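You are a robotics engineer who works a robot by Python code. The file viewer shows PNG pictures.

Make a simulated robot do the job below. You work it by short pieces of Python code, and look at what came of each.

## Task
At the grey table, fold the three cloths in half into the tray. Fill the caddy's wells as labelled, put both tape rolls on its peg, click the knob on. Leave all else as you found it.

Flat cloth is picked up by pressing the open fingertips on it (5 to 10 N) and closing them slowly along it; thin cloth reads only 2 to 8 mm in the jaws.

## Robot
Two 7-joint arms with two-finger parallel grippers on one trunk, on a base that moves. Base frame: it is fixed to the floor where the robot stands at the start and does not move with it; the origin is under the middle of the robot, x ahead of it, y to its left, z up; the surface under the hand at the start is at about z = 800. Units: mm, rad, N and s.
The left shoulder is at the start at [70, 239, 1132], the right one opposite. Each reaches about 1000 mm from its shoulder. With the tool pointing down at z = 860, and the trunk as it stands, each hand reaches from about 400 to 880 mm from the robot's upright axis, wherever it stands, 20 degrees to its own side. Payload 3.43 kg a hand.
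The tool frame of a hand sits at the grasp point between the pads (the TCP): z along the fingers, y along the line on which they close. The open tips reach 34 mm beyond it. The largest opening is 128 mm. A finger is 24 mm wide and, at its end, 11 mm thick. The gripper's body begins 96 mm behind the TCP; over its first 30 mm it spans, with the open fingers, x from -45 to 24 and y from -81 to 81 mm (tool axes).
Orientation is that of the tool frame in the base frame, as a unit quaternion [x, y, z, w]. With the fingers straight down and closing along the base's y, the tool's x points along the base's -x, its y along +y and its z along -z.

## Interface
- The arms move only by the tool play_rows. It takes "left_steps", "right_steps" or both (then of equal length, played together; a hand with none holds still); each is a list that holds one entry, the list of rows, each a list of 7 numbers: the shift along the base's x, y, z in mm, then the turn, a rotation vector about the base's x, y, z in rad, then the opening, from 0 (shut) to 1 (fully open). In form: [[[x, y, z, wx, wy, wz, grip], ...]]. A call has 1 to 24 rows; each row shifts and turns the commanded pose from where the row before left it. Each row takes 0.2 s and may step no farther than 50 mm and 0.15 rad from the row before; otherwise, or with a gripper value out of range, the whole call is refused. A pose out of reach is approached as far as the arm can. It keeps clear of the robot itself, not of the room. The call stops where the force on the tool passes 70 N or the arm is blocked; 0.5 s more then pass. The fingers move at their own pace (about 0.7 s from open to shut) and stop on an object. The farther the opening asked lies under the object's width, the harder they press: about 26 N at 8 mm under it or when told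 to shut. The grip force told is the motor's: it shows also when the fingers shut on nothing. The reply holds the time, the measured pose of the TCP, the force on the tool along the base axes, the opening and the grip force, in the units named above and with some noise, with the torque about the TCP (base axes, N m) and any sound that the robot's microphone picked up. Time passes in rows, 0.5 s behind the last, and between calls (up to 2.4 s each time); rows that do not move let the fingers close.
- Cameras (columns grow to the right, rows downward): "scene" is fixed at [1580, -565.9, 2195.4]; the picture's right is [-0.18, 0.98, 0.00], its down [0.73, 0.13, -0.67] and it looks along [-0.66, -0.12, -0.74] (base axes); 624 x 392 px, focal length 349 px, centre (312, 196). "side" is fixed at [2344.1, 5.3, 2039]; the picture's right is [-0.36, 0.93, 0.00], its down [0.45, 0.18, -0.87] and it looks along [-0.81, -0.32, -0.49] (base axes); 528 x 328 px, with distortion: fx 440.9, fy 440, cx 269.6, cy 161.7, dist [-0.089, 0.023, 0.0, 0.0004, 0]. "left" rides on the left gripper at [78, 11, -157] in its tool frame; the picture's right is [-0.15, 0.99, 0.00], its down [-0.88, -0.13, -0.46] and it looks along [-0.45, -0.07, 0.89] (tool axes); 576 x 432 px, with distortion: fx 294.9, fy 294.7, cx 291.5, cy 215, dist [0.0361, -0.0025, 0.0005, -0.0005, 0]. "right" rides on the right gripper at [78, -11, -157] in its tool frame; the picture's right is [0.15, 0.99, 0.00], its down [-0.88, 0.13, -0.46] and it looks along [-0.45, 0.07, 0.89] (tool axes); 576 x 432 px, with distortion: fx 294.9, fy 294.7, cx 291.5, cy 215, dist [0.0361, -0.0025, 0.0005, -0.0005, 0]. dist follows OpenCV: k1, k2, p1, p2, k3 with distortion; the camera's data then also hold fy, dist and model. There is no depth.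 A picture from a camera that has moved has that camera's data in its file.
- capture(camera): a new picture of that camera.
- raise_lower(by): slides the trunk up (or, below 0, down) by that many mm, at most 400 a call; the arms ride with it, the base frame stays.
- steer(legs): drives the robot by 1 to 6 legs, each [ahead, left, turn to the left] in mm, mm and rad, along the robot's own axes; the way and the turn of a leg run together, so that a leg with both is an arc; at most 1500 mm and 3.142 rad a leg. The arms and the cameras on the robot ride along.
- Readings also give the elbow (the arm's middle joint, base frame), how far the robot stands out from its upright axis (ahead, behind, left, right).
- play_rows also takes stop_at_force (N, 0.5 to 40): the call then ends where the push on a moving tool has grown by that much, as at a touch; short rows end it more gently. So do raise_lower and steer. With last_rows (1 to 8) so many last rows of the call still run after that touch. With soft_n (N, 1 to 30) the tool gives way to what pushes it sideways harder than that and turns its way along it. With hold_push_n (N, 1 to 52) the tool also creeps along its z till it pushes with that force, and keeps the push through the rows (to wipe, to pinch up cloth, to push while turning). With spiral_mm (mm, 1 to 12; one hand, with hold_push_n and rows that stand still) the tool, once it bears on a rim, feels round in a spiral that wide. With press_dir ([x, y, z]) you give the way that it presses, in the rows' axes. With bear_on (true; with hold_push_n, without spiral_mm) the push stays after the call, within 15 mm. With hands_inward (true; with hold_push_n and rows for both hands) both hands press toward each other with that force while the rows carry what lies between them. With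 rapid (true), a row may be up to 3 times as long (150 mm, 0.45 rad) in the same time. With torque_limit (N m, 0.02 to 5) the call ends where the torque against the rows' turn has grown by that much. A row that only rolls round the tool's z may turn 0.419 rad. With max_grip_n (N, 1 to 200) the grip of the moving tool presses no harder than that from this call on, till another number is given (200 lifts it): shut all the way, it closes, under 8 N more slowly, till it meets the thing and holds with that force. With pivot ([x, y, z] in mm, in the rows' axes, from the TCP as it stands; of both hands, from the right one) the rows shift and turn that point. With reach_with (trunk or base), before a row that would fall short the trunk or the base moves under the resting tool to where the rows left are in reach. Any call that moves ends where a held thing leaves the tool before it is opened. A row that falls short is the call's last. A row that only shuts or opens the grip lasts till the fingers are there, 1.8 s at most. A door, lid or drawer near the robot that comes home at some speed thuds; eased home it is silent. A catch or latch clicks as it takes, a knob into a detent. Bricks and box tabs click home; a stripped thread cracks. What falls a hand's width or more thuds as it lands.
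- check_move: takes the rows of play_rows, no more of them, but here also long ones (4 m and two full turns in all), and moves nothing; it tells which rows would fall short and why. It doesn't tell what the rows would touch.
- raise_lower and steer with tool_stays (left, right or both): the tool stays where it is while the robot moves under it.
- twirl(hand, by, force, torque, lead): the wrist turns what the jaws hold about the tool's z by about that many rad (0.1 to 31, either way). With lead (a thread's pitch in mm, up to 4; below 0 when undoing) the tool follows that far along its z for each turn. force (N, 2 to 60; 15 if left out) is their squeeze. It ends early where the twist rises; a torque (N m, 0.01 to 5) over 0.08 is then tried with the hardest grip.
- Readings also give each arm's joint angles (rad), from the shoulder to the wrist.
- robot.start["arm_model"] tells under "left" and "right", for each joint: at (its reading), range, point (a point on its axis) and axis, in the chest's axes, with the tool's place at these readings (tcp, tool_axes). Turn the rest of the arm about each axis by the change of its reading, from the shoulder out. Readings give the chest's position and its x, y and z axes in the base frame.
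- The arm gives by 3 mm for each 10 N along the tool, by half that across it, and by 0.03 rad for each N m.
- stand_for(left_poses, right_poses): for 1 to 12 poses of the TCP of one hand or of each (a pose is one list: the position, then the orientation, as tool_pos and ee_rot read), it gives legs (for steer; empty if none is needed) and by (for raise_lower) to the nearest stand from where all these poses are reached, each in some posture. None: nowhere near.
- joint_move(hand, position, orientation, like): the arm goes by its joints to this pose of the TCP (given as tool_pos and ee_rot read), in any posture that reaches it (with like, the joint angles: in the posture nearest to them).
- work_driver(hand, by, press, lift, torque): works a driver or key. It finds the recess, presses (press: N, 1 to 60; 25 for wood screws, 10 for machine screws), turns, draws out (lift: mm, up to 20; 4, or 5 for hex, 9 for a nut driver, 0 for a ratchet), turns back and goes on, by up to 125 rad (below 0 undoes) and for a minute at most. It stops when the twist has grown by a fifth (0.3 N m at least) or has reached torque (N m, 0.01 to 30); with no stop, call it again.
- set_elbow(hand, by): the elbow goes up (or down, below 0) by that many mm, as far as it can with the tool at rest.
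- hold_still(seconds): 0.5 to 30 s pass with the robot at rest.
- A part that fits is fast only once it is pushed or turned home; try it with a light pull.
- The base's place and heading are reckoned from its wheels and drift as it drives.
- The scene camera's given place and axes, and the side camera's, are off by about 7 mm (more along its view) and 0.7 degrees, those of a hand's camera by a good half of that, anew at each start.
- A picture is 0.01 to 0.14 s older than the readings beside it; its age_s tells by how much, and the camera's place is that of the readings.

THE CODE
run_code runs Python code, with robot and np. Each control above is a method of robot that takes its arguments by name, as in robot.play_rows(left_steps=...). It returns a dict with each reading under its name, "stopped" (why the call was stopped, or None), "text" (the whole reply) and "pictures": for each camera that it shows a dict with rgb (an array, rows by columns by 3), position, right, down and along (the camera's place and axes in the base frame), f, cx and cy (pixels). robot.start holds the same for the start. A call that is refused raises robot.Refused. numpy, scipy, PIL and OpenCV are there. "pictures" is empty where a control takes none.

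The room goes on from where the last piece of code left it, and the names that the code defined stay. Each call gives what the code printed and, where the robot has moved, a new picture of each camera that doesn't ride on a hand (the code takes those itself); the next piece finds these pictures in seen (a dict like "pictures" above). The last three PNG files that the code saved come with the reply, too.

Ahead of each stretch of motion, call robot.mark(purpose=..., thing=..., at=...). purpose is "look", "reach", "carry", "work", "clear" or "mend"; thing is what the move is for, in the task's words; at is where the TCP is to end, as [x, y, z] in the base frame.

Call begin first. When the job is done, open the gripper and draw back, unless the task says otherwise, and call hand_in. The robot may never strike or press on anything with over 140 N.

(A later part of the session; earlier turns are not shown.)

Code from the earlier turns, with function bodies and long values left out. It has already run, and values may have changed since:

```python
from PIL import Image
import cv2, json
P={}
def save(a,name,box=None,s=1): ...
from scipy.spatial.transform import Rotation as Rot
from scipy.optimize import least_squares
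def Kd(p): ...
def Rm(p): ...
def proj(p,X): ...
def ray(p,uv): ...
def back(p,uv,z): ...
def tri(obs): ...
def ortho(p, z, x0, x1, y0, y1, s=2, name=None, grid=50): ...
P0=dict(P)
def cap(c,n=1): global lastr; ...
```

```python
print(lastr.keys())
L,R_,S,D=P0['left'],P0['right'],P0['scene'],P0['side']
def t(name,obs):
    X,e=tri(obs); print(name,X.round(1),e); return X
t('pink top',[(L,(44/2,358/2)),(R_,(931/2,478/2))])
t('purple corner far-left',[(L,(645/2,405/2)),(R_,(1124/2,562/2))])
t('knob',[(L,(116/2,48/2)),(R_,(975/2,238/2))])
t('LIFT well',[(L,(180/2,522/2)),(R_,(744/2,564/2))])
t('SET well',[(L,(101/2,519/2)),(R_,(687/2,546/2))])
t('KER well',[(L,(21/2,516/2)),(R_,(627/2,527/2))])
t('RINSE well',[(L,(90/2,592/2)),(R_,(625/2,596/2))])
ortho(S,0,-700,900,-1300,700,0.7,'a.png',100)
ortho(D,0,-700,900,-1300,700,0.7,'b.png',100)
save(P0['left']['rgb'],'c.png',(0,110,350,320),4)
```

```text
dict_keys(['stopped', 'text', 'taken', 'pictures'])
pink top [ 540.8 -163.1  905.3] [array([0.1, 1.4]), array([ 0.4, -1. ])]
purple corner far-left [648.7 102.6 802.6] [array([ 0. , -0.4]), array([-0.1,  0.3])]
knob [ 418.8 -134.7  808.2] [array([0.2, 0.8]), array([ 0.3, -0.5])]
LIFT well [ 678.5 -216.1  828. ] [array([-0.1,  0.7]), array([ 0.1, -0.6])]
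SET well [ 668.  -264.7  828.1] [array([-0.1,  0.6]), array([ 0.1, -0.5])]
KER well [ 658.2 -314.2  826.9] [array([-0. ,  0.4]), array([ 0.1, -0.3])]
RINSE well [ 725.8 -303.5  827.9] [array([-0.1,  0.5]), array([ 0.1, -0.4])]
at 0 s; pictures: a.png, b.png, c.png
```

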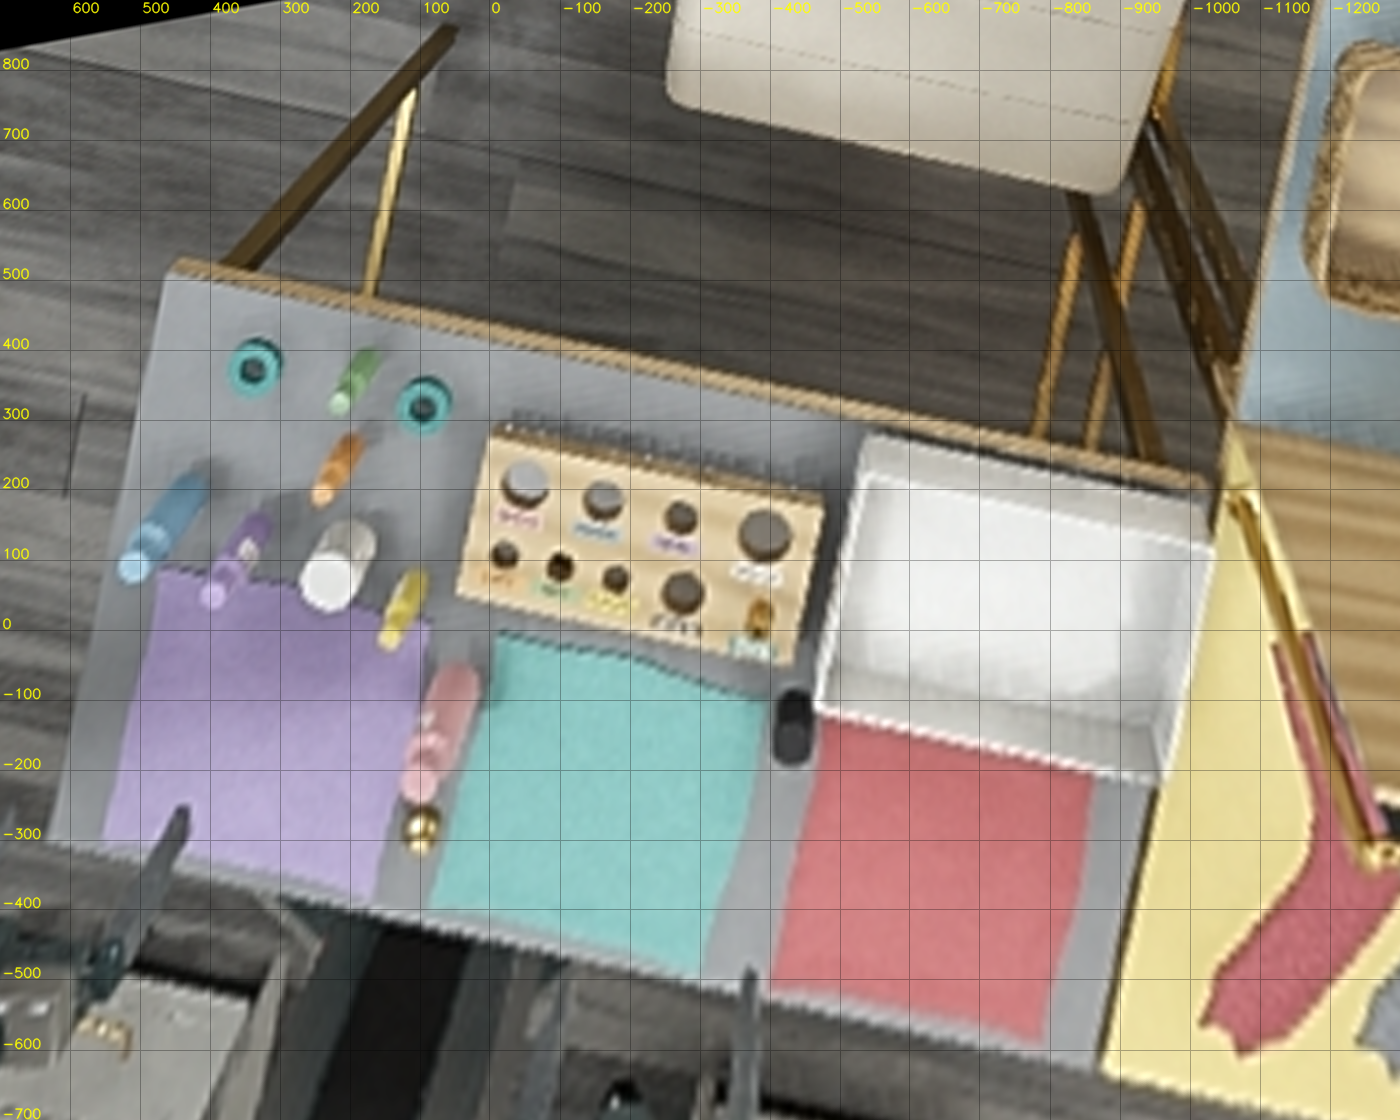

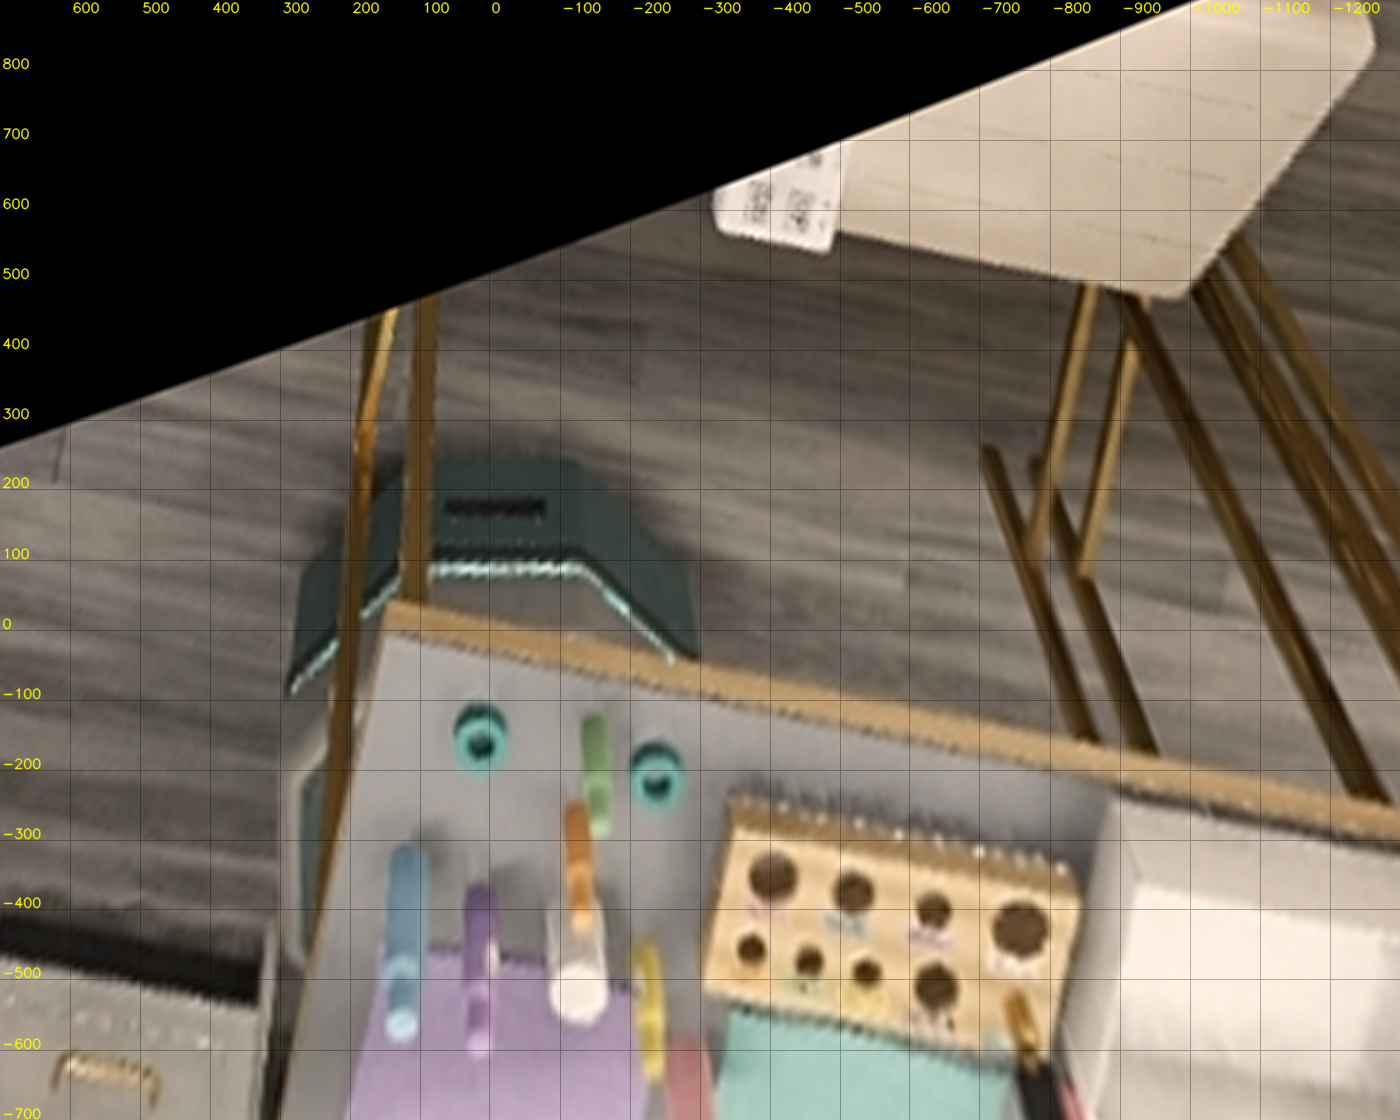

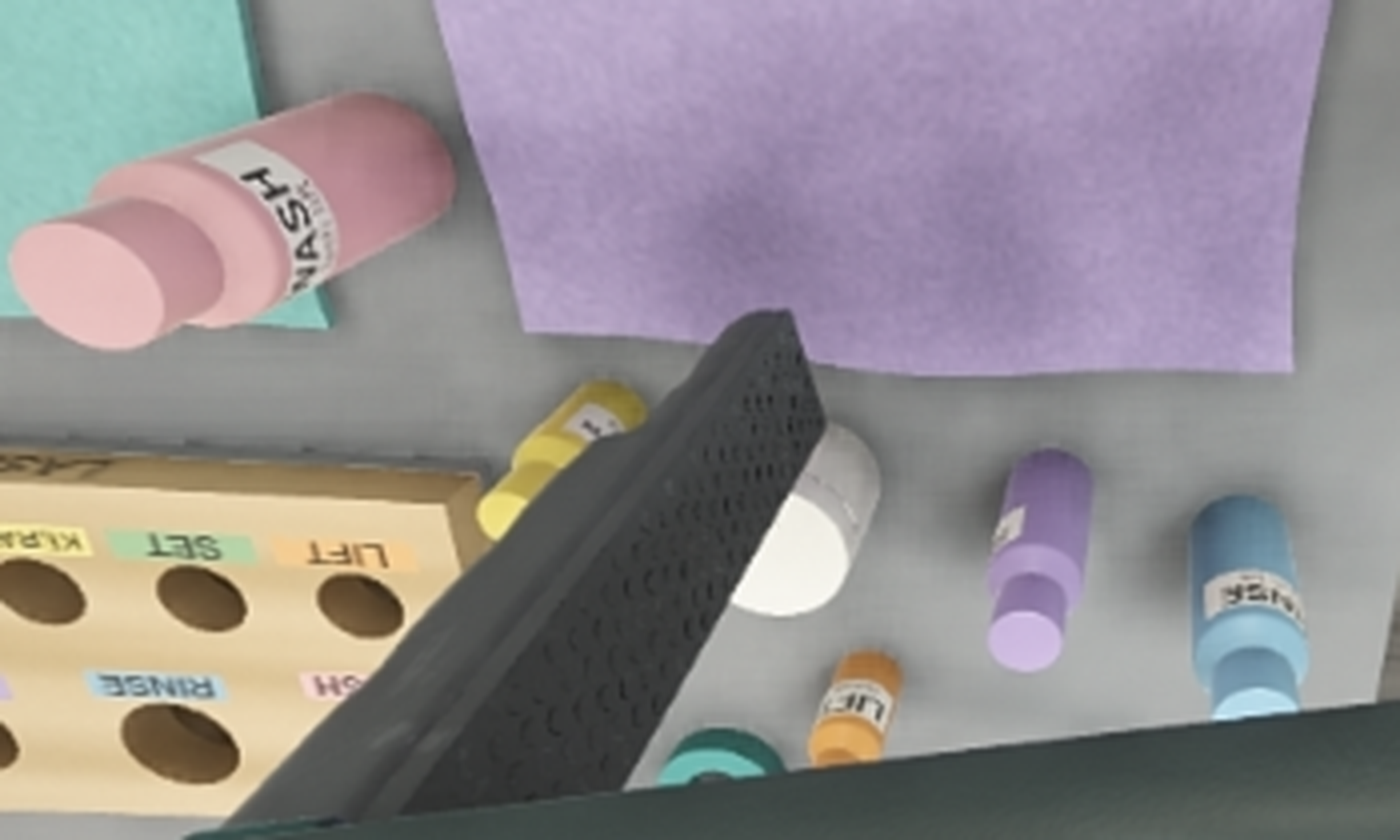

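```python
print(back(L,[(795/2,0),(688/2,568/2)],800))
TH=np.radians(-11.7)
RT=Rot.from_euler('z',TH).as_matrix()   # table -> base
def T2B(v): return np.array(v,float)@RT.T
def B2T(v): return np.array(v,float)@RT
def orthoT(p,z,a0,a1,b0,b1,s=2,name=None,grid=50):
    q=dict(p)
    for k in ['position','right','down','along']: q[k]=B2T(p[k])
    return ortho(q,z,a0,a1,b0,b1,s,name,grid)
print('stool',B2T(back(S,[(427,146),(421,140),(429,152)],480)), B2T(back(D,[(440,176)],480)))
t('post top',[(S,(240+105/3.5,30+590/3.5)),(D,(200+80/4,40+382/4))])
print('tray')
for a,b in [((230,637),(225,541)),((432,705),(426,606)),((383,830),(338,688)),((165,747),(132,607))]:
    X,e=tri([(S,(240+a[0]/3.5-.5,30+a[1]/3.5-.5)),(D,(200+b[0]/4-.5,40+b[1]/4-.5))]); print(B2T(X).round(),e)
orthoT(S,800,300,950,-800,350,1.3,'a.png')
orthoT(L,802,300,950,-800,350,1.3,'b.png')
orthoT(R_,802,300,950,-800,350,1.3,'c.png')
AM=robot.start['arm_model']
def fk(h,q):
    m=AM[h]; R=np.eye(3); tt=np.zeros(3); pts=[]
    for i in range(7):
        pt=np.array(m['point'][i]); ax=np.array(m['axis'][i]); ax=ax/np.linalg.norm(ax)
        pts.append(R@pt+tt)
        Ri=Rot.from_rotvec(ax*(q[i]-m['at'][i])).as_matrix()
        tt=R@(pt-Ri@pt)+tt; R=R@Ri
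    return R@np.array(m['tcp'])+tt, R@np.array(m['tool_axes']).T, np.array(pts)
```

```text
[[444.40628089 196.29861324 800.        ]
 [793.00175903 121.67889007 800.        ]]
stool [[-602.86643496 -197.32564604  480.        ]
 [-659.06652685 -252.93637366  480.        ]
 [-537.42023208 -171.58193523  480.        ]] [[-536.29788411   55.13759739  480.        ]]
post top [ 666.3 -905.4 1130.9] [array([ 0.2, -0.1]), array([-0.2,  0. ])]
tray
[ 614. -697.  822.] [array([-0.8,  0.4]), array([ 0.8, -0.3])]
[ 627. -385.  833.] [array([-0.1,  0. ]), array([ 0.1, -0. ])]
[ 840. -387.  832.] [array([ 0.2, -0.1]), array([-0.2,  0.1])]
[ 825. -700.  827.] [array([ 0., -0.]), array([-0.,  0.])]
at 0 s; pictures: a.png, b.png, c.png
```

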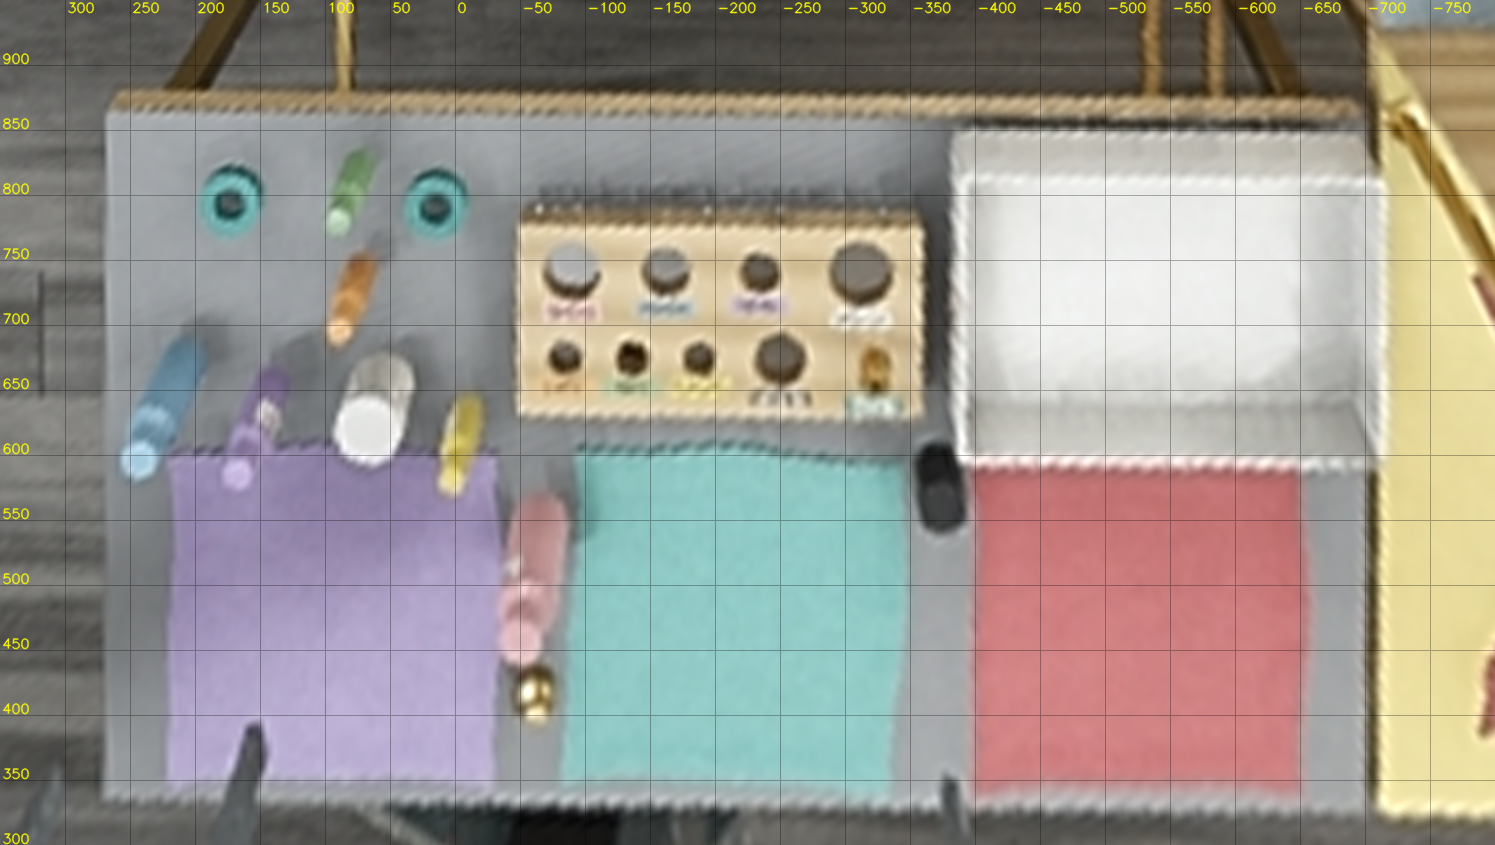

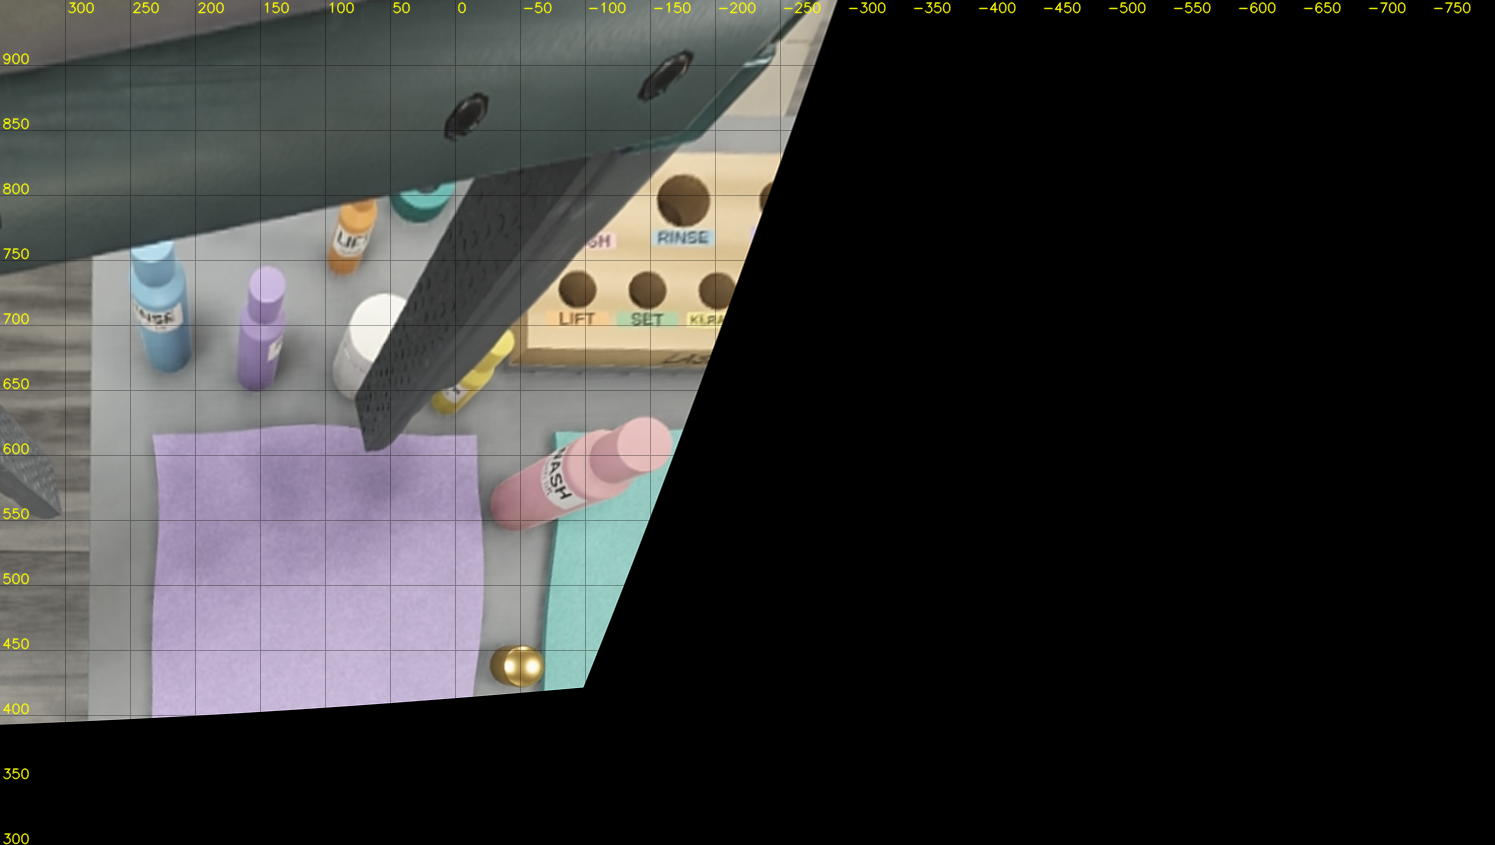

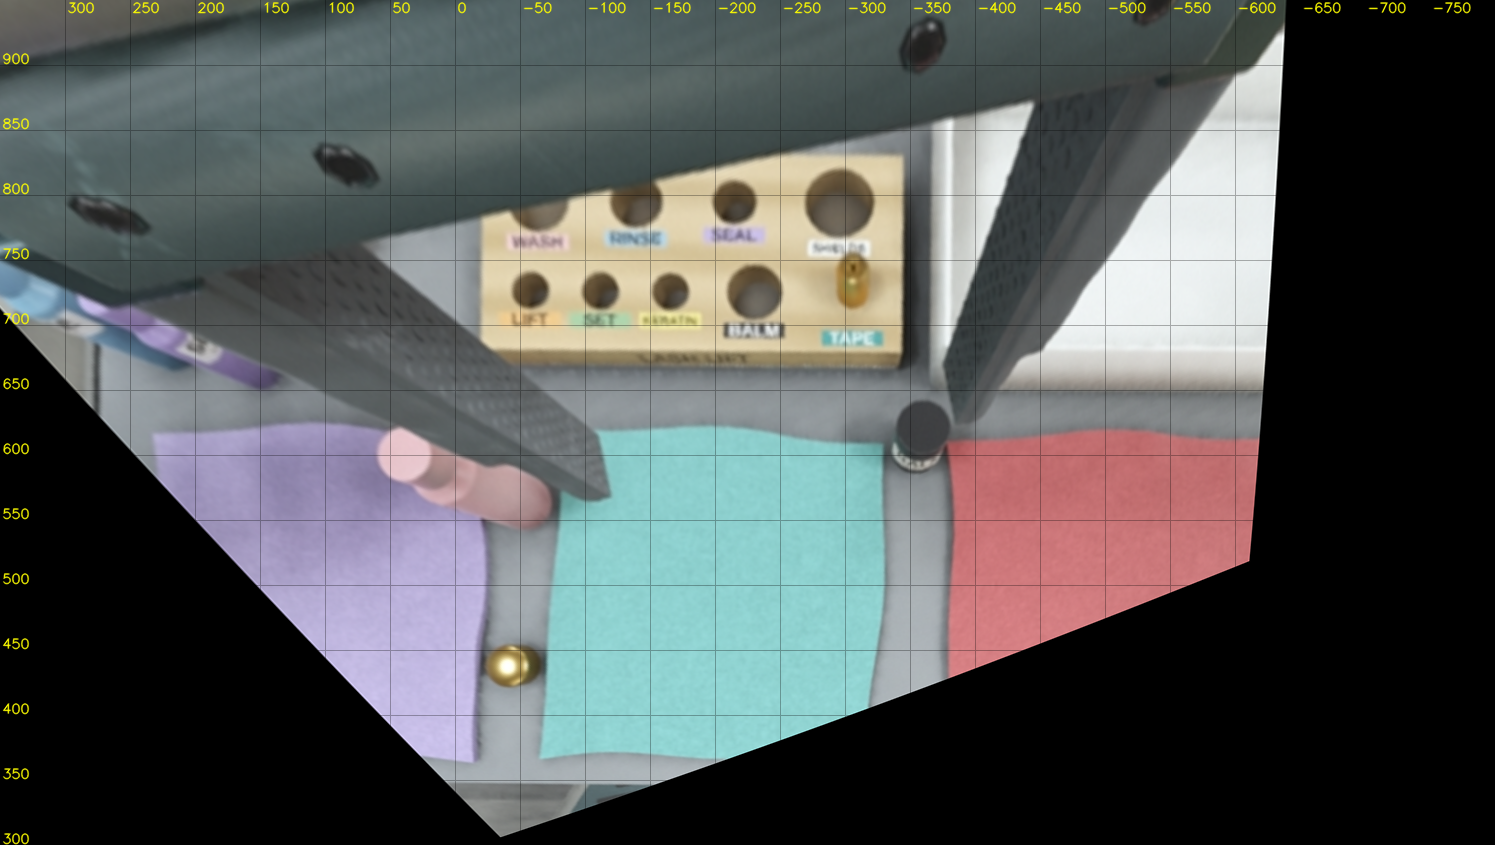

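```python
TH=np.radians(-12.0); RT=Rot.from_euler('z',TH).as_matrix()
from scipy.interpolate import PchipInterpolator
ST={'r':robot.start}
def rotT(yaw,tilt=0,tilt_axis=(0,1,0)):
    """tool down, tool x at 'yaw' degrees in table axes; then tilted about a table axis"""
    y=np.radians(yaw); x=np.array([np.cos(y),np.sin(y),0]); z=np.array([0,0,-1.])
    M=np.stack([x,np.cross(z,x),z],1)
    return Rot.from_matrix(RT@Rot.from_rotvec(np.radians(tilt)*np.array(tilt_axis,float)).as_matrix()@M)
def cur(h):
    r=ST['r']; return np.array(r[h+'_tool_pos'],float),Rot.from_quat(r[h+'_ee_rot'])
GR={'left':1.0,'right':1.0}
def show(r,hands=('left','right')):
    print('t',r.get('time'),'stopped:',r['stopped'])
    for h in hands:
        if h+'_tool_pos' not in r: continue
        p=B2T(r[h+'_tool_pos']); M=RT.T@Rot.from_quat(r[h+'_ee_rot']).as_matrix()
        print(' ',h,'T',p.round(1),'yaw %.1f'%(np.degrees(np.arctan2(M[1,0],M[0,0]))%360),'z',M[:,2].round(3),'F',B2T(r[h+'_ft_force']).round(1),'tq',B2T(r[h+'_wrist_torque']).round(2),'gap',r[h+'_finger_gap'],'gf',r[h+'_grip_force'],'q',np.round(r[h+'_joint angles'],2),'el',B2T(r[h+'_elbow']).round())
    known=('time','left_','right_','trunk travel','robot x','stands out','chest')
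    for l in r['text'].split('\n'):
        if l.strip() and not l.startswith(known): print('  >>',l)
def upd(r,hands=('left','right'),quiet=False):
    ST['r']={**ST['r'],**r}
    if not quiet: show(r,hands)
    return r
def prof(n,e0=True,e1=True,ramp=2.5):
    t=np.arange(n)+.5; v=np.ones(n)
    if e0: v=np.minimum(v,(t+.2)/ramp)
    if e1: v=np.minimum(v,(n-t+.2)/ramp)
    return np.r_[0,np.cumsum(v)/v.sum()]
def plan(wps,vmax=42,wmax=.135,n=None,start=None,e0=True,e1=True):
    """wps: hand -> list of (table pos, rot or None, gap mm or None); same count for both hands"""
    C={};seg=None
    for h,w in wps.items():
        p,R=cur(h) if start is None else start[h]
        ps=[p];Rs=[R];gs=[GR[h]]
        for a,b,g in w:
            ps.append(ps[-1] if a is None else T2B(a));Rs.append(Rs[-1] if b is None else b);gs.append(gs[-1] if g is None else g/128.)
        ps=np.array(ps)
        d=np.array([max(np.linalg.norm(ps[i+1]-ps[i])/vmax,(Rs[i+1]*Rs[i].inv()).magnitude()/wmax,1e-3) for i in range(len(w))])
        seg=d if seg is None else np.maximum(seg,d); C[h]=(ps,Rs,gs)
    u=np.r_[0,np.cumsum(seg)]; N=n or max(2,int(np.ceil(u[-1]+(e0+e1)*.9)))
    while True:
        s=prof(N,e0,e1)*u[-1]; out={};ok=True
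        for h,(ps,Rs,gs) in C.items():
            Pp=PchipInterpolator(u,ps)(s)
            w=PchipInterpolator(u,np.arange(len(u)))(s) if False else np.interp(s,u,np.arange(len(u)))
            RR=[]
            for x in w:
                i=min(int(x),len(u)-2); RR.append(Rot.from_rotvec((Rs[i+1]*Rs[i].inv()).as_rotvec()*(x-i))*Rs[i])
            g=np.interp(s,u,gs)
            rows=[list(Pp[i+1]-Pp[i])+list((RR[i+1]*RR[i].inv()).as_rotvec())+[float(np.clip(g[i+1],0,1))] for i in range(N)]
            A=np.array(rows)
            if np.linalg.norm(A[:,:3],axis=1).max()>49.5 or np.linalg.norm(A[:,3:6],axis=1).max()>.149: ok=False
            out[h]=A
        if ok: return out
        N+=1
def kw(rows,i=0,j=None): return {h+'_steps':[np.array(A)[i:j].tolist()] for h,A in rows.items()}
def play(rows,quiet=False,**k):
    N=len(next(iter(rows.values())))
    for i in range(0,N,24):
        r=robot.play_rows(**kw(rows,i,i+24),**k)
        for h,A in rows.items(): GR[h]=float(np.array(A)[min(i+24,N)-1,6])
        upd(r,tuple(rows),quiet)
        if r['stopped']: break
    return r
def check(rows):
    r=robot.check_move(**kw(rows,0,24)); print(len(next(iter(rows.values()))),'rows:',r['text']); return r
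def mark(purpose,thing,at): robot.mark(purpose=purpose,thing=thing,at=[float(round(x,1)) for x in T2B(at)])
R270=rotT(270)
rows=plan({'left':[((490,198,985),R270,45),((490,198,930),None,None),((490,198,840),None,None)],
           'right':[((490,18,985),R270,45),((490,18,930),None,None),((490,18,840),None,None)]})
r=check(rows)
def pose(a,R): return list(map(float,T2B(a)))+list(map(float,R.as_quat()))
Rtilt=rotT(270,-35)
print(RT.T@Rtilt.as_matrix())
print(robot.stand_for(left_poses=[pose((830,-437,960),R270),pose((700,-437,850),Rtilt),pose((490,-105,840),R270),pose((490,-413,840),R270)],
                      right_poses=[pose((830,-617,960),R270),pose((700,-617,850),Rtilt),pose((490,-285,840),R270),pose((490,-593,840),R270)])['text'])
```

```text
16 rows: right hand would fall short: row 9, 10, 11, 13, 14, 15 (row 9: joint 1, 2 at its end (1 is at the shoulder); short by 17.0 mm and 0.105 rad; another posture of the arm reaches the last pose; with reach_with the robot looks for a place from which the rows are in reach)
[[-3.12107412e-16 -8.19152044e-01  5.73576436e-01]
 [-1.00000000e+00  3.98743538e-16  3.58156446e-18]
 [-2.22044605e-16 -5.73576436e-01 -8.19152044e-01]]
legs: [[150.0, -375.0, 0.0], [0.0, 0.0, -0.262]]
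by: 200.0
at 0 s; pictures: scene, side
```

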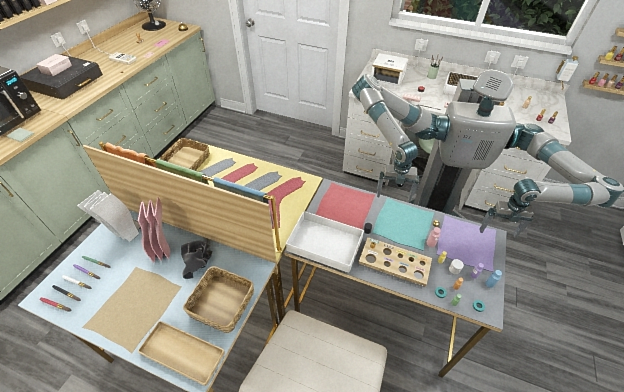

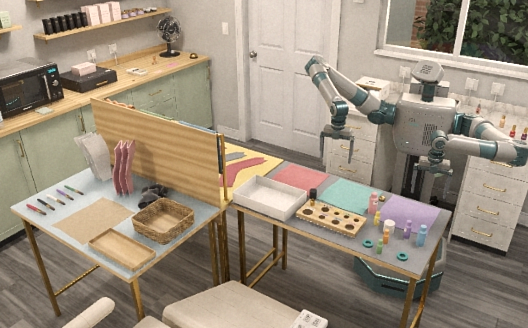

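```python
def rod(ax,th):
    x,y,z=ax; K=np.array([[0,-z,y],[z,0,-x],[-y,x,0]]); return np.eye(3)+np.sin(th)*K+(1-np.cos(th))*K@K
AX={h:np.array(AM[h]['axis'])/np.linalg.norm(AM[h]['axis'],axis=1,keepdims=True) for h in AM}
PT={h:np.array(AM[h]['point']) for h in AM}; RG={h:np.array(AM[h]['range']) for h in AM}
def fk(h,q):
    m=AM[h]; R=np.eye(3); tt=np.zeros(3); pts=[];axs=[]
    for i in range(7):
        pt=PT[h][i]; pts.append(R@pt+tt); axs.append(R@AX[h][i])
        Ri=rod(AX[h][i],q[i]-m['at'][i]); tt=R@(pt-Ri@pt)+tt; R=R@Ri
    return R@np.array(m['tcp'])+tt, R@np.array(m['tool_axes']).T, np.array(pts),np.array(axs)
def ik(h,p,R,q0,it=120):
    q=np.array(q0,float); lo,hi=RG[h].T; mid=(lo+hi)/2; hw=(hi-lo)/2
    for k in range(it):
        x,M,pts,axs=fk(h,q)
        e=np.r_[(p-x)/300,Rot.from_matrix(R@M.T).as_rotvec()]
        J=np.r_[np.cross(axs,x-pts).T/300,axs.T]
        Ji=J.T@np.linalg.inv(J@J.T+1e-3*np.eye(6))
        g=-((q-mid)/hw)**7/hw*(k<it-15)
        dq=Ji@e+(np.eye(7)-Ji@J)@g*.6
        n=np.abs(dq).max(); q=np.clip(q+dq*min(1,.2/max(n,1e-9)),lo,hi)
    x,M,pts,axs=fk(h,q)
    return q,np.linalg.norm(p-x)+300*Rot.from_matrix(R@M.T).magnitude(),np.minimum(q-lo,hi-q),pts
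def test(h,a,R,st,q0):
    a0,b0,hd,zc=st   # table coords, heading deg in table axes
    C=RT@Rot.from_euler('z',hd,degrees=True).as_matrix(); c=T2B((a0,b0,zc))
    q,e,m,pts=ik(h,C.T@(T2B(a)-c),C.T@R.as_matrix(),q0,70)
    return q,e,m,B2T(C@pts[3]+c)
qL=np.array(AM['left']['at']); qRn=np.array([1.72,.45,-1.48,1.8,1.74,-1.69,-0.8])
Rt=rotT(270,-30)
def evalst(st,poses,verbose=True):
    worst=9
    for nm,h,a,R in poses:
        q0=qL.copy() if h=='left' else qRn
        if h=='left': q0[6]=-.5
        q,e,m,el=test(h,a,R,st,q0)
        worst=min(worst,m.min() if e<3 else -e/100)
        if verbose: print('  ',nm,h,'err %.0f'%e,'q',q.round(2),'margin %.2f j%d'%(m.min(),m.argmin()+1),'elbow',el.round())
    return worst
purple=[('pur','left',(490,198,837),R270),('pur','right',(490,18,837),R270),('purH','left',(490,198,1030),R270),('purH','right',(490,18,1030),R270)]
rest=[('teal','left',(490,-105,837),R270),('teal','right',(490,-285,837),R270),('red','left',(490,-413,837),R270),('red','right',(490,-593,837),R270),
      ('tealH','left',(490,-105,1030),R270),('tealH','right',(490,-285,1030),R270),('redH','left',(490,-413,1030),R270),('redH','right',(490,-593,1030),R270),
      ('trayH','left',(820,-437,1030),R270),('trayH','right',(820,-617,1030),R270),('trayF','left',(820,-437,940),R270),('trayF','right',(820,-617,940),R270),('trayN','left',(690,-437,845),Rt),('trayN','right',(690,-617,845),Rt)]
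print('start stance'); evalst((4,0,12,1132),purple)
for st in [(100,-350,0,1132),(100,-350,0,1230),(100,-330,-10,1230)]:
    print(st); evalst(st,rest)
```

```text
start stance
   pur left err 0 q [ 1.61  0.5  -1.79  1.99 -1.62  1.38 -0.29] margin 0.52 j4 elbow [ 364.  504. 1140.]
   pur right err 0 q [ 1.6   0.5  -1.78  2.1   1.49 -1.38  0.24] margin 0.42 j4 elbow [ 538. -310. 1138.]
   purH left err 0 q [ 2.02  0.49 -1.79  1.94 -1.19  1.44 -0.41] margin 0.57 j6 elbow [ 330.  494. 1298.]
   purH right err 0 q [ 2.01  0.5  -1.74  2.05  1.94 -1.45  0.13] margin 0.47 j4 elbow [ 503. -318. 1296.]
(100, -350, 0, 1132)
   teal left err 0 q [ 1.54  0.97 -1.76  2.46 -1.74  1.45 -0.07] margin 0.06 j4 elbow [ 435.  225. 1119.]
   teal right err 0 q [ 1.61  0.1  -1.79  2.09  1.5  -1.36  0.42] margin 0.42 j4 elbow [ 595. -598. 1145.]
   red left err 0 q [ 1.62  0.09 -1.8   2.09 -1.63  1.35  0.42] margin 0.43 j4 elbow [ 595. -101. 1149.]
   red right err 0 q [ 1.54  0.97 -1.76  2.46  1.4  -1.45 -0.07] margin 0.06 j4 elbow [ 435. -923. 1119.]
   tealH left err 0 q [ 2.11  0.95 -1.76  2.39 -1.17  1.52 -0.17] margin 0.12 j4 elbow [ 403.  222. 1269.]
   tealH right err 0 q [ 2.01  0.13 -1.63  2.04  1.97 -1.38  0.28] margin 0.48 j4 elbow [ 553. -613. 1317.]
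   redH left err 0 q [ 2.05  0.13 -1.67  2.04 -1.14  1.34  0.26] margin 0.48 j4 elbow [ 547.  -86. 1330.]
   redH right err 0 q [ 2.1   0.96 -1.75  2.39  1.97 -1.53 -0.17] margin 0.12 j4 elbow [ 404. -920. 1268.]
   trayH left err 0 q [ 1.83 -0.16 -1.77  0.68 -1.22  1.63 -0.75] margin 0.24 j2 elbow [ 570. -211. 1236.]
   trayH right err 0 q [ 1.9   0.56 -1.84  1.21  1.86 -1.59 -0.95] margin 0.42 j6 elbow [ 528. -787. 1249.]
   trayF left err 0 q [ 1.7  -0.13 -1.74  0.78 -1.35  1.53 -0.68] margin 0.28 j2 elbow [ 584. -195. 1181.]
   trayF right err 0 q [ 1.74  0.59 -1.77  1.27  1.74 -1.51 -0.91] margin 0.49 j6 elbow [ 536. -799. 1190.]
   trayN left err 0 q [ 1.64  0.06 -1.88  1.81 -2.1   1.39  0.3 ] margin 0.46 j2 elbow [ 595. -116. 1152.]
   trayN right err 0 q [ 1.38  0.97 -1.59  2.19  0.88 -1.33 -0.26] margin 0.32 j4 elbow [ 431. -923. 1082.]
(100, -350, 0, 1230)
   teal left err 0 q [ 1.25  0.95 -1.73  2.36 -2.01  1.42 -0.11] margin 0.15 j4 elbow [ 425.  220. 1138.]
   teal right err 0 q [ 1.37  0.11 -1.84  2.01  1.27 -1.4   0.39] margin 0.50 j4 elbow [ 585. -603. 1139.]
   red left err 0 q [ 1.39  0.1  -1.85  2.01 -1.86  1.38  0.39] margin 0.50 j4 elbow [ 587.  -97. 1146.]
   red right err 0 q [ 1.24  0.95 -1.72  2.36  1.13 -1.42 -0.11] margin 0.15 j4 elbow [ 425. -918. 1137.]
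   tealH left err 0 q [ 1.84  0.97 -1.77  2.47 -1.45  1.47 -0.09] margin 0.05 j4 elbow [ 427.  226. 1296.]
   tealH right err 0 q [ 1.83  0.11 -1.72  2.1   1.74 -1.34  0.38] margin 0.42 j4 elbow [ 582. -603. 1337.]
   redH left err 0 q [ 1.84  0.11 -1.73  2.1  -1.39  1.32  0.38] margin 0.42 j4 elbow [ 580.  -96. 1343.]
   redH right err 0 q [ 1.83  0.97 -1.77  2.47  1.69 -1.47 -0.09] margin 0.05 j4 elbow [ 426. -924. 1296.]
   trayH left err 0 q [ 1.68 -0.12 -1.73  0.79 -1.36  1.53 -0.67] margin 0.28 j2 elbow [ 585. -194. 1274.]
   trayH right err 0 q [ 1.72  0.59 -1.77  1.28  1.73 -1.51 -0.9 ] margin 0.50 j6 elbow [ 536. -800. 1283.]
   trayF left err 0 q [ 1.53 -0.13 -1.69  0.78 -1.51  1.46 -0.67] margin 0.28 j2 elbow [ 586. -195. 1211.]
   trayF right err 0 q [ 1.55  0.59 -1.7   1.27  1.6  -1.44 -0.89] margin 0.57 j6 elbow [ 539. -800. 1220.]
   trayN left err 0 q [ 1.44  0.05 -1.92  1.72 -2.29  1.36  0.3 ] margin 0.45 j2 elbow [ 590. -120. 1164.]
   trayN right err 0 q [ 1.13  0.93 -1.55  2.1   0.67 -1.25 -0.26] margin 0.42 j4 elbow [ 421. -913. 1113.]
(100, -330, -10, 1230)
   teal left err 0 q [ 1.14  1.12 -1.68  2.47 -2.07  1.43  0.01] margin 0.04 j4 elbow [ 465.  226. 1137.]
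   teal right err 0 q [ 1.35 -0.01 -1.82  1.93  1.28 -1.42  0.24] margin 0.39 j2 elbow [ 540. -614. 1132.]
   red left err 0 q [ 1.39  0.22 -1.86  2.09 -1.89  1.38  0.53] margin 0.42 j4 elbow [ 628. -114. 1148.]
   red right err 0 q [ 1.3   0.79 -1.75  2.24  1.19 -1.41 -0.24] margin 0.27 j4 elbow [ 383. -907. 1140.]
   tealH left err 49 q [ 1.84  1.15 -1.74  2.51 -1.45  1.52  0.03] margin 0.00 j4 elbow [ 468.  233. 1279.]
   tealH right err 0 q [ 1.82 -0.01 -1.7   2.02  1.75 -1.35  0.25] margin 0.39 j2 elbow [ 539. -613. 1334.]
   redH left err 0 q [ 1.85  0.23 -1.75  2.18 -1.41  1.33  0.51] margin 0.34 j4 elbow [ 621. -111. 1342.]
   redH right err 0 q [ 1.83  0.8  -1.77  2.34  1.69 -1.44 -0.23] margin 0.17 j4 elbow [ 382. -911. 1307.]
   trayH left err 0 q [ 1.72  0.12 -1.78  1.03 -1.34  1.48 -0.51] margin 0.52 j2 elbow [ 629. -159. 1288.]
   trayH right err 0 q [ 1.69  0.33 -1.74  1.03  1.74 -1.52 -1.06] margin 0.49 j6 elbow [ 511. -755. 1278.]
   trayF left err 0 q [ 1.56  0.12 -1.74  1.03 -1.49  1.43 -0.5 ] margin 0.52 j2 elbow [ 633. -159. 1222.]
   trayF right err 0 q [ 1.54  0.33 -1.68  1.03  1.61 -1.45 -1.05] margin 0.56 j6 elbow [ 514. -755. 1215.]
   trayN left err 0 q [ 1.47  0.19 -1.96  1.82 -2.29  1.4   0.43] margin 0.58 j5 elbow [ 632. -129. 1175.]
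   trayN right err 0 q [ 1.17  0.75 -1.55  1.96  0.72 -1.22 -0.39] margin 0.55 j4 elbow [ 383. -893. 1101.]
at 0 s; pictures: none, as the robot has not moved
```

```python
def chest():
    r=ST['r']; return np.array(r['chest position']),np.array(r['chest axes']).T
def ikB(h,a,R,q0):
    c,C=chest(); q,e,m,pts=ik(h,C.T@(T2B(a)-c),C.T@R.as_matrix(),q0); return q,e,m
def jpath(h,q1,n=11):
    c,C=chest(); q0=np.array(ST['r'][h+'_joint angles'])
    for s in np.linspace(0,1,n):
        x,M,pts,_=fk(h,q0+(q1-q0)*s); print(round(s,1),B2T(C@x+c).round(),B2T((C@M)[:,2]).round(2),'elbow',B2T(C@pts[3]+c).round())
qR1,e,m=ikB('right',(490,18,985),R270,qRn); print(qR1.round(2),e)
jpath('right',qR1)
```

```text
[ 1.93  0.5  -1.76  2.08  1.85 -1.41  0.17] 4.226911695432451e-13
0.0 [ 534. -270. 1045.] [ 0. -0. -1.] elbow [ 315. -507. 1384.]
0.1 [ 525. -333. 1043.] [ 0.04  0.11 -0.99] elbow [ 258. -568. 1341.]
0.2 [ 513. -361. 1018.] [ 0.06  0.25 -0.97] elbow [ 223. -611. 1276.]
0.3 [ 509. -352.  984.] [ 0.05  0.39 -0.92] elbow [ 217. -632. 1200.]
0.4 [ 512. -309.  954.] [ 0.    0.51 -0.86] elbow [ 242. -631. 1130.]
0.5 [ 519. -243.  939.] [-0.07  0.58 -0.81] elbow [ 292. -609. 1078.]
0.6 [ 520. -166.  939.] [-0.16  0.59 -0.79] elbow [ 357. -569. 1055.]
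0.7 [513. -93. 949.] [-0.23  0.53 -0.82] elbow [ 424. -514. 1066.]
0.8 [499. -34. 962.] [-0.24  0.4  -0.89] elbow [ 480. -451. 1109.]
0.9 [489.   4. 973.] [-0.17  0.21 -0.96] elbow [ 513. -384. 1179.]
1.0 [490.  18. 985.] [ 0. -0. -1.] elbow [ 515. -316. 1265.]
at 0 s; pictures: none, as the robot has not moved
```

```python
tgt=(488,18,1050)
qR1,e,m=ikB('right',tgt,R270,qRn); print(qR1.round(2),e); jpath('right',qR1,6)
mark('reach','purple cloth',(490,18,837))
try:
    r=robot.joint_move(hand='right',position=T2B(tgt).tolist(),orientation=R270.as_quat().tolist(),like=qR1.tolist()); upd(r)
except robot.Refused as ex: print('refused',ex)
rows=plan({'left':[((490,198,945),R270,45)],'right':[((490,18,945),R270,45)]})
check(rows)
```

```text
[ 2.06  0.5  -1.73  2.03  1.99 -1.46  0.11] 5.306134513638485e-13
0.0 [ 534. -270. 1045.] [ 0. -0. -1.] elbow [ 315. -507. 1384.]
0.2 [ 514. -359. 1030.] [ 0.06  0.27 -0.96] elbow [ 219. -612. 1276.]
0.4 [ 517. -306.  980.] [ 0.01  0.55 -0.84] elbow [ 242. -631. 1131.]
0.6 [ 527. -165.  980.] [-0.16  0.63 -0.76] elbow [ 362. -567. 1067.]
0.8 [ 504.  -34. 1017.] [-0.25  0.42 -0.87] elbow [ 481. -450. 1140.]
1.0 [ 488.   18. 1050.] [ 0. -0. -1.] elbow [ 496. -319. 1311.]
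refused it found no way there; nothing moved
12 rows: right hand would fall short: row 10, 11, 12 (row 10: joint 1, 2 at its end (1 is at the shoulder); short by 13.0 mm and 0.052 rad; another posture of the arm reaches the last pose; with reach_with the robot looks for a place from which the rows are in reach)
at 0 s; pictures: scene, side
```

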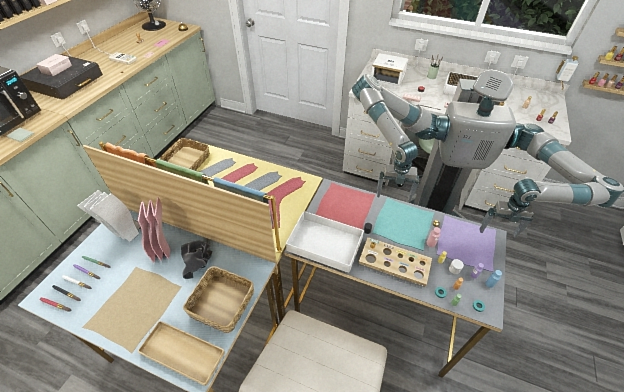

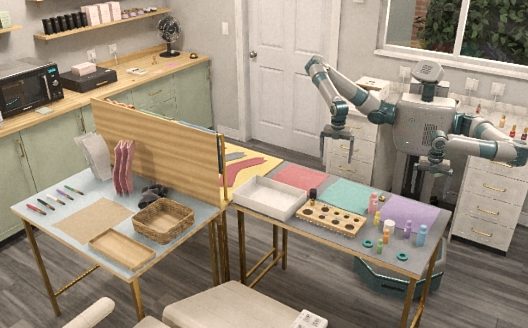

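```python
def jstat(h,q1):
    c,C=chest(); q0=np.array(ST['r'][h+'_joint angles']); zs=[];cl=[]
    for s in np.linspace(0,1,25):
        x,M,pts,_=fk(h,q0+(q1-q0)*s); X=B2T(C@x+c); MM=RT.T@C@M; zs.append(X[2])
        for sy in(-75,-64,64,75):
            for zz in (34,0,-40):
                tip=X+MM@np.array([0,sy,zz]); d=np.hypot(max(0,np.hypot(tip[0]-562,tip[1]+47)-20),max(0,tip[2]-905)); cl.append(d-12)
    return min(zs[0],zs[-1])-min(zs),min(cl),min(zs)
for tgt,yaw in [((488,18,1010),270),((460,0,1000),270),((470,-60,1020),270),((480,-120,1030),250),((490,-200,1040),230),((470,-60,1020),240),((460,0,1010),240)]:
    for j1 in (1.9,2.3,2.7):
        q0=qRn.copy(); q0[0]=j1; q0[2]=-1.76-(j1-1.9)*.6
        c,C=chest()
        # IK with joint 1 held
        def f(v):
            x,M,_,_=fk('right',np.r_[j1,v]); return np.r_[(C@x+c-T2B(tgt))/300,Rot.from_matrix(C@M@rotT(yaw).as_matrix().T).as_rotvec()]
        s=least_squares(f,np.array([.5,-1.76,2.05,1.9,-1.4,.2])); q=np.r_[j1,s.x]
        print(tgt,yaw,q.round(2),'%.3f'%s.cost,np.round(jstat('right',q)))
```

```text
(488, 18, 1010) 270 [ 1.9   0.51 -1.64  2.07  1.87 -1.51  0.18] 0.000 [ 62.   2. 948.]
(488, 18, 1010) 270 [ 2.3   0.38 -2.15  2.07  2.1  -1.08 -0.02] 0.000 [ 46.   1. 964.]
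(488, 18, 1010) 270 [ 2.7  -0.13 -2.79  2.07  3.08 -0.62 -0.94] 0.000 [ 41.  42. 969.]
(460, 0, 1000) 270 [ 1.9   0.54 -1.65  2.18  1.86 -1.49  0.25] 0.000 [ 50.   7. 950.]
(460, 0, 1000) 270 [ 2.3   0.42 -2.14  2.18  2.05 -1.06  0.08] 0.000 [ 34.   8. 966.]
(460, 0, 1000) 270 [ 2.7  -0.04 -2.72  2.18  2.88 -0.55 -0.74] 0.000 [ 30.  41. 970.]
(470, -60, 1020) 270 [ 1.9   0.7  -1.59  2.22  1.89 -1.58  0.16] 0.000 [ 56.  42. 964.]
(470, -60, 1020) 270 [ 2.3   0.61 -2.09  2.22  2.03 -1.2   0.01] 0.000 [ 49.  25. 971.]
(470, -60, 1020) 270 [ 2.7   0.21 -2.69  2.22  2.54 -0.68 -0.53] 0.000 [ 39.  32. 981.]
(480, -120, 1030) 250 [ 1.9   0.86 -1.55  2.25  1.91 -1.64  0.39] 0.000 [ 57. 100. 973.]
(480, -120, 1030) 250 [ 2.3   0.79 -2.07  2.25  2.   -1.32  0.26] 0.000 [ 57.  70. 973.]
(480, -120, 1030) 250 [ 2.7   0.45 -2.67  2.25  2.32 -0.84 -0.1 ] 0.000 [ 59.  38. 971.]
(490, -200, 1040) 230 [ 1.9   1.06 -1.52  2.24  1.91 -1.73  0.56] 0.000 [ 54. 160. 986.]
(490, -200, 1040) 230 [ 2.3   1.02 -2.02  2.24  1.97 -1.5   0.46] 0.000 [ 62. 146. 978.]
(490, -200, 1040) 230 [ 2.7   0.79 -2.6   2.24  2.12 -1.13  0.27] 0.000 [ 75.  90. 965.]
(470, -60, 1020) 240 [ 1.9   0.7  -1.59  2.22  1.89 -1.58  0.68] 0.000 [ 56.  62. 964.]
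(470, -60, 1020) 240 [ 2.3   0.61 -2.09  2.22  2.03 -1.2   0.53] 0.000 [ 49.  39. 971.]
(470, -60, 1020) 240 [ 2.7   0.21 -2.69  2.22  2.54 -0.68 -0.01] 0.000 [ 39.  49. 981.]
(460, 0, 1010) 240 [ 1.9   0.54 -1.62  2.17  1.87 -1.52  0.78] 0.000 [ 55.  29. 955.]
(460, 0, 1010) 240 [ 2.3   0.44 -2.11  2.17  2.06 -1.1   0.6 ] 0.000 [ 40.  28. 970.]
(460, 0, 1010) 240 [ 2.7   0.   -2.68  2.17  2.79 -0.6  -0.13] 0.000 [ 29.  49. 981.]
at 0 s; pictures: none, as the robot has not moved
```

```python
def ikfix(h,tgt,R,j1,v0):
    c,C=chest()
    def f(v):
        x,M,_,_=fk(h,np.r_[j1,v]); return np.r_[(C@x+c-T2B(tgt))/300,Rot.from_matrix(C@M@R.as_matrix().T).as_rotvec()]
    s=least_squares(f,np.array(v0)); return np.r_[j1,s.x]
tgt=(450,-80,1005); Rw=rotT(240)
q=ikfix('right',tgt,Rw,2.1,[.5,-1.76,2.05,1.9,-1.4,.2]); st=jstat('right',q); print(q.round(2),np.round(st))
if st[0]<47 and st[1]>45:
    mark('reach','purple cloth',(490,18,837))
    try:
        r=robot.joint_move(hand='right',position=T2B(tgt).tolist(),orientation=Rw.as_quat().tolist(),like=q.tolist()); upd(r)
        rows=plan({'left':[((500,198,985),rotT(255),60),((490,198,945),R270,45)],'right':[((482,5,985),R270,60),((490,18,945),R270,45)]})
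        check(rows)
    except robot.Refused as ex: print('refused',ex)
```

```text
[ 2.1   0.73 -1.85  2.32  1.92 -1.37  0.66] [ 41.  65. 964.]
t 8.6 stopped: None
  left T [ 532.4  190.3 1001.1] yaw 192.0 z [-0.004  0.001 -1.   ] F [ 0.3 -0.8 -0.5] tq [0.14 0.04 0.  ] gap 127.9 gf 0.0 q [ 1.73  0.46 -1.48  1.83 -1.4   1.68 -1.75] el [ 371.  486. 1197.]
  right T [ 450.   -80.1 1005.2] yaw 239.8 z [-0.002 -0.001 -1.   ] F [-0.4 -0.3  0.3] tq [ 0.06 -0.06  0.01] gap 127.9 gf 0.0 q [ 2.07  0.74 -1.8   2.33  1.92 -1.41  0.69] el [ 468. -415. 1288.]
12 rows: every row is in reach
at 9 s; pictures: scene, side
```

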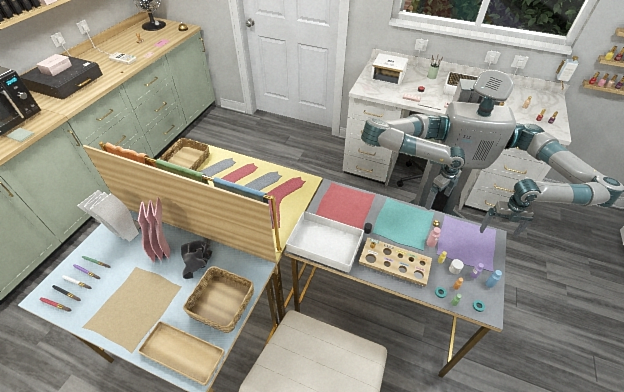

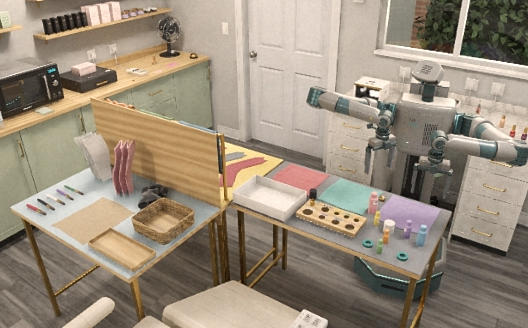

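```python
LOG=[]
def snap(c,n=2,tag=''):
    p=cap(c,n); p['tag']=tag; p['stand']=ST.get('stand',0)
    if c in('left','right'):
        p['tool_pos']=np.array(ST['r'][c+'_tool_pos']); p['tool_rot']=np.array(ST['r'][c+'_ee_rot']); p['gap']=ST['r'][c+'_finger_gap']
    LOG.append(p); return p
for c in('left','right'):
    p=P0[c]; p['tag']='start'; p['stand']=0; p['tool_pos']=np.array(robot.start[c+'_tool_pos']); p['tool_rot']=np.array(robot.start[c+'_ee_rot']); p['gap']=127.9; LOG.append(p)
pr1=snap('right',3,'way')
mark('reach','purple cloth',(490,198,837))
play(rows)
pl=snap('left',3,'prepurple'); pr=snap('right',3,'prepurple')
a=orthoT(pr1,802,330,900,-250,300,1.3); b=orthoT(pl,802,330,900,-250,300,1.3); c=orthoT(pr,802,330,900,-250,300,1.3)
Image.fromarray(np.hstack([b,c])).save('a.png'); Image.fromarray(a).save('b.png'); Image.fromarray(np.hstack([pl['rgb'],pr['rgb']])).save('c.png')
```

```text
t 12.2 stopped: None
  left T [489.2 198.6 946. ] yaw 269.7 z [-0.     0.003 -1.   ] F [ 0.  -0.2  0.8] tq [0.05 0.01 0.02] gap 46.8 gf 0.1 q [ 1.72  0.52 -1.61  2.01 -1.44  1.56 -0.3 ] el [ 356.  509. 1187.]
  right T [489.5  18.8 945.1] yaw 270.1 z [ 0.003  0.    -1.   ] F [ 0.  -0.7  1.3] tq [ 0.13 -0.    0.01] gap 46.8 gf 0.0 q [ 1.88  0.49 -1.79  2.12  1.77 -1.37  0.21] el [ 522. -312. 1244.]
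  >> left joints allow a turn about the tool's z of: [2.618, -3.316]
  >> right joints allow a turn about the tool's z of: [3.142, -3.142]
at 12 s; pictures: scene, side, a.png, b.png, c.png
```

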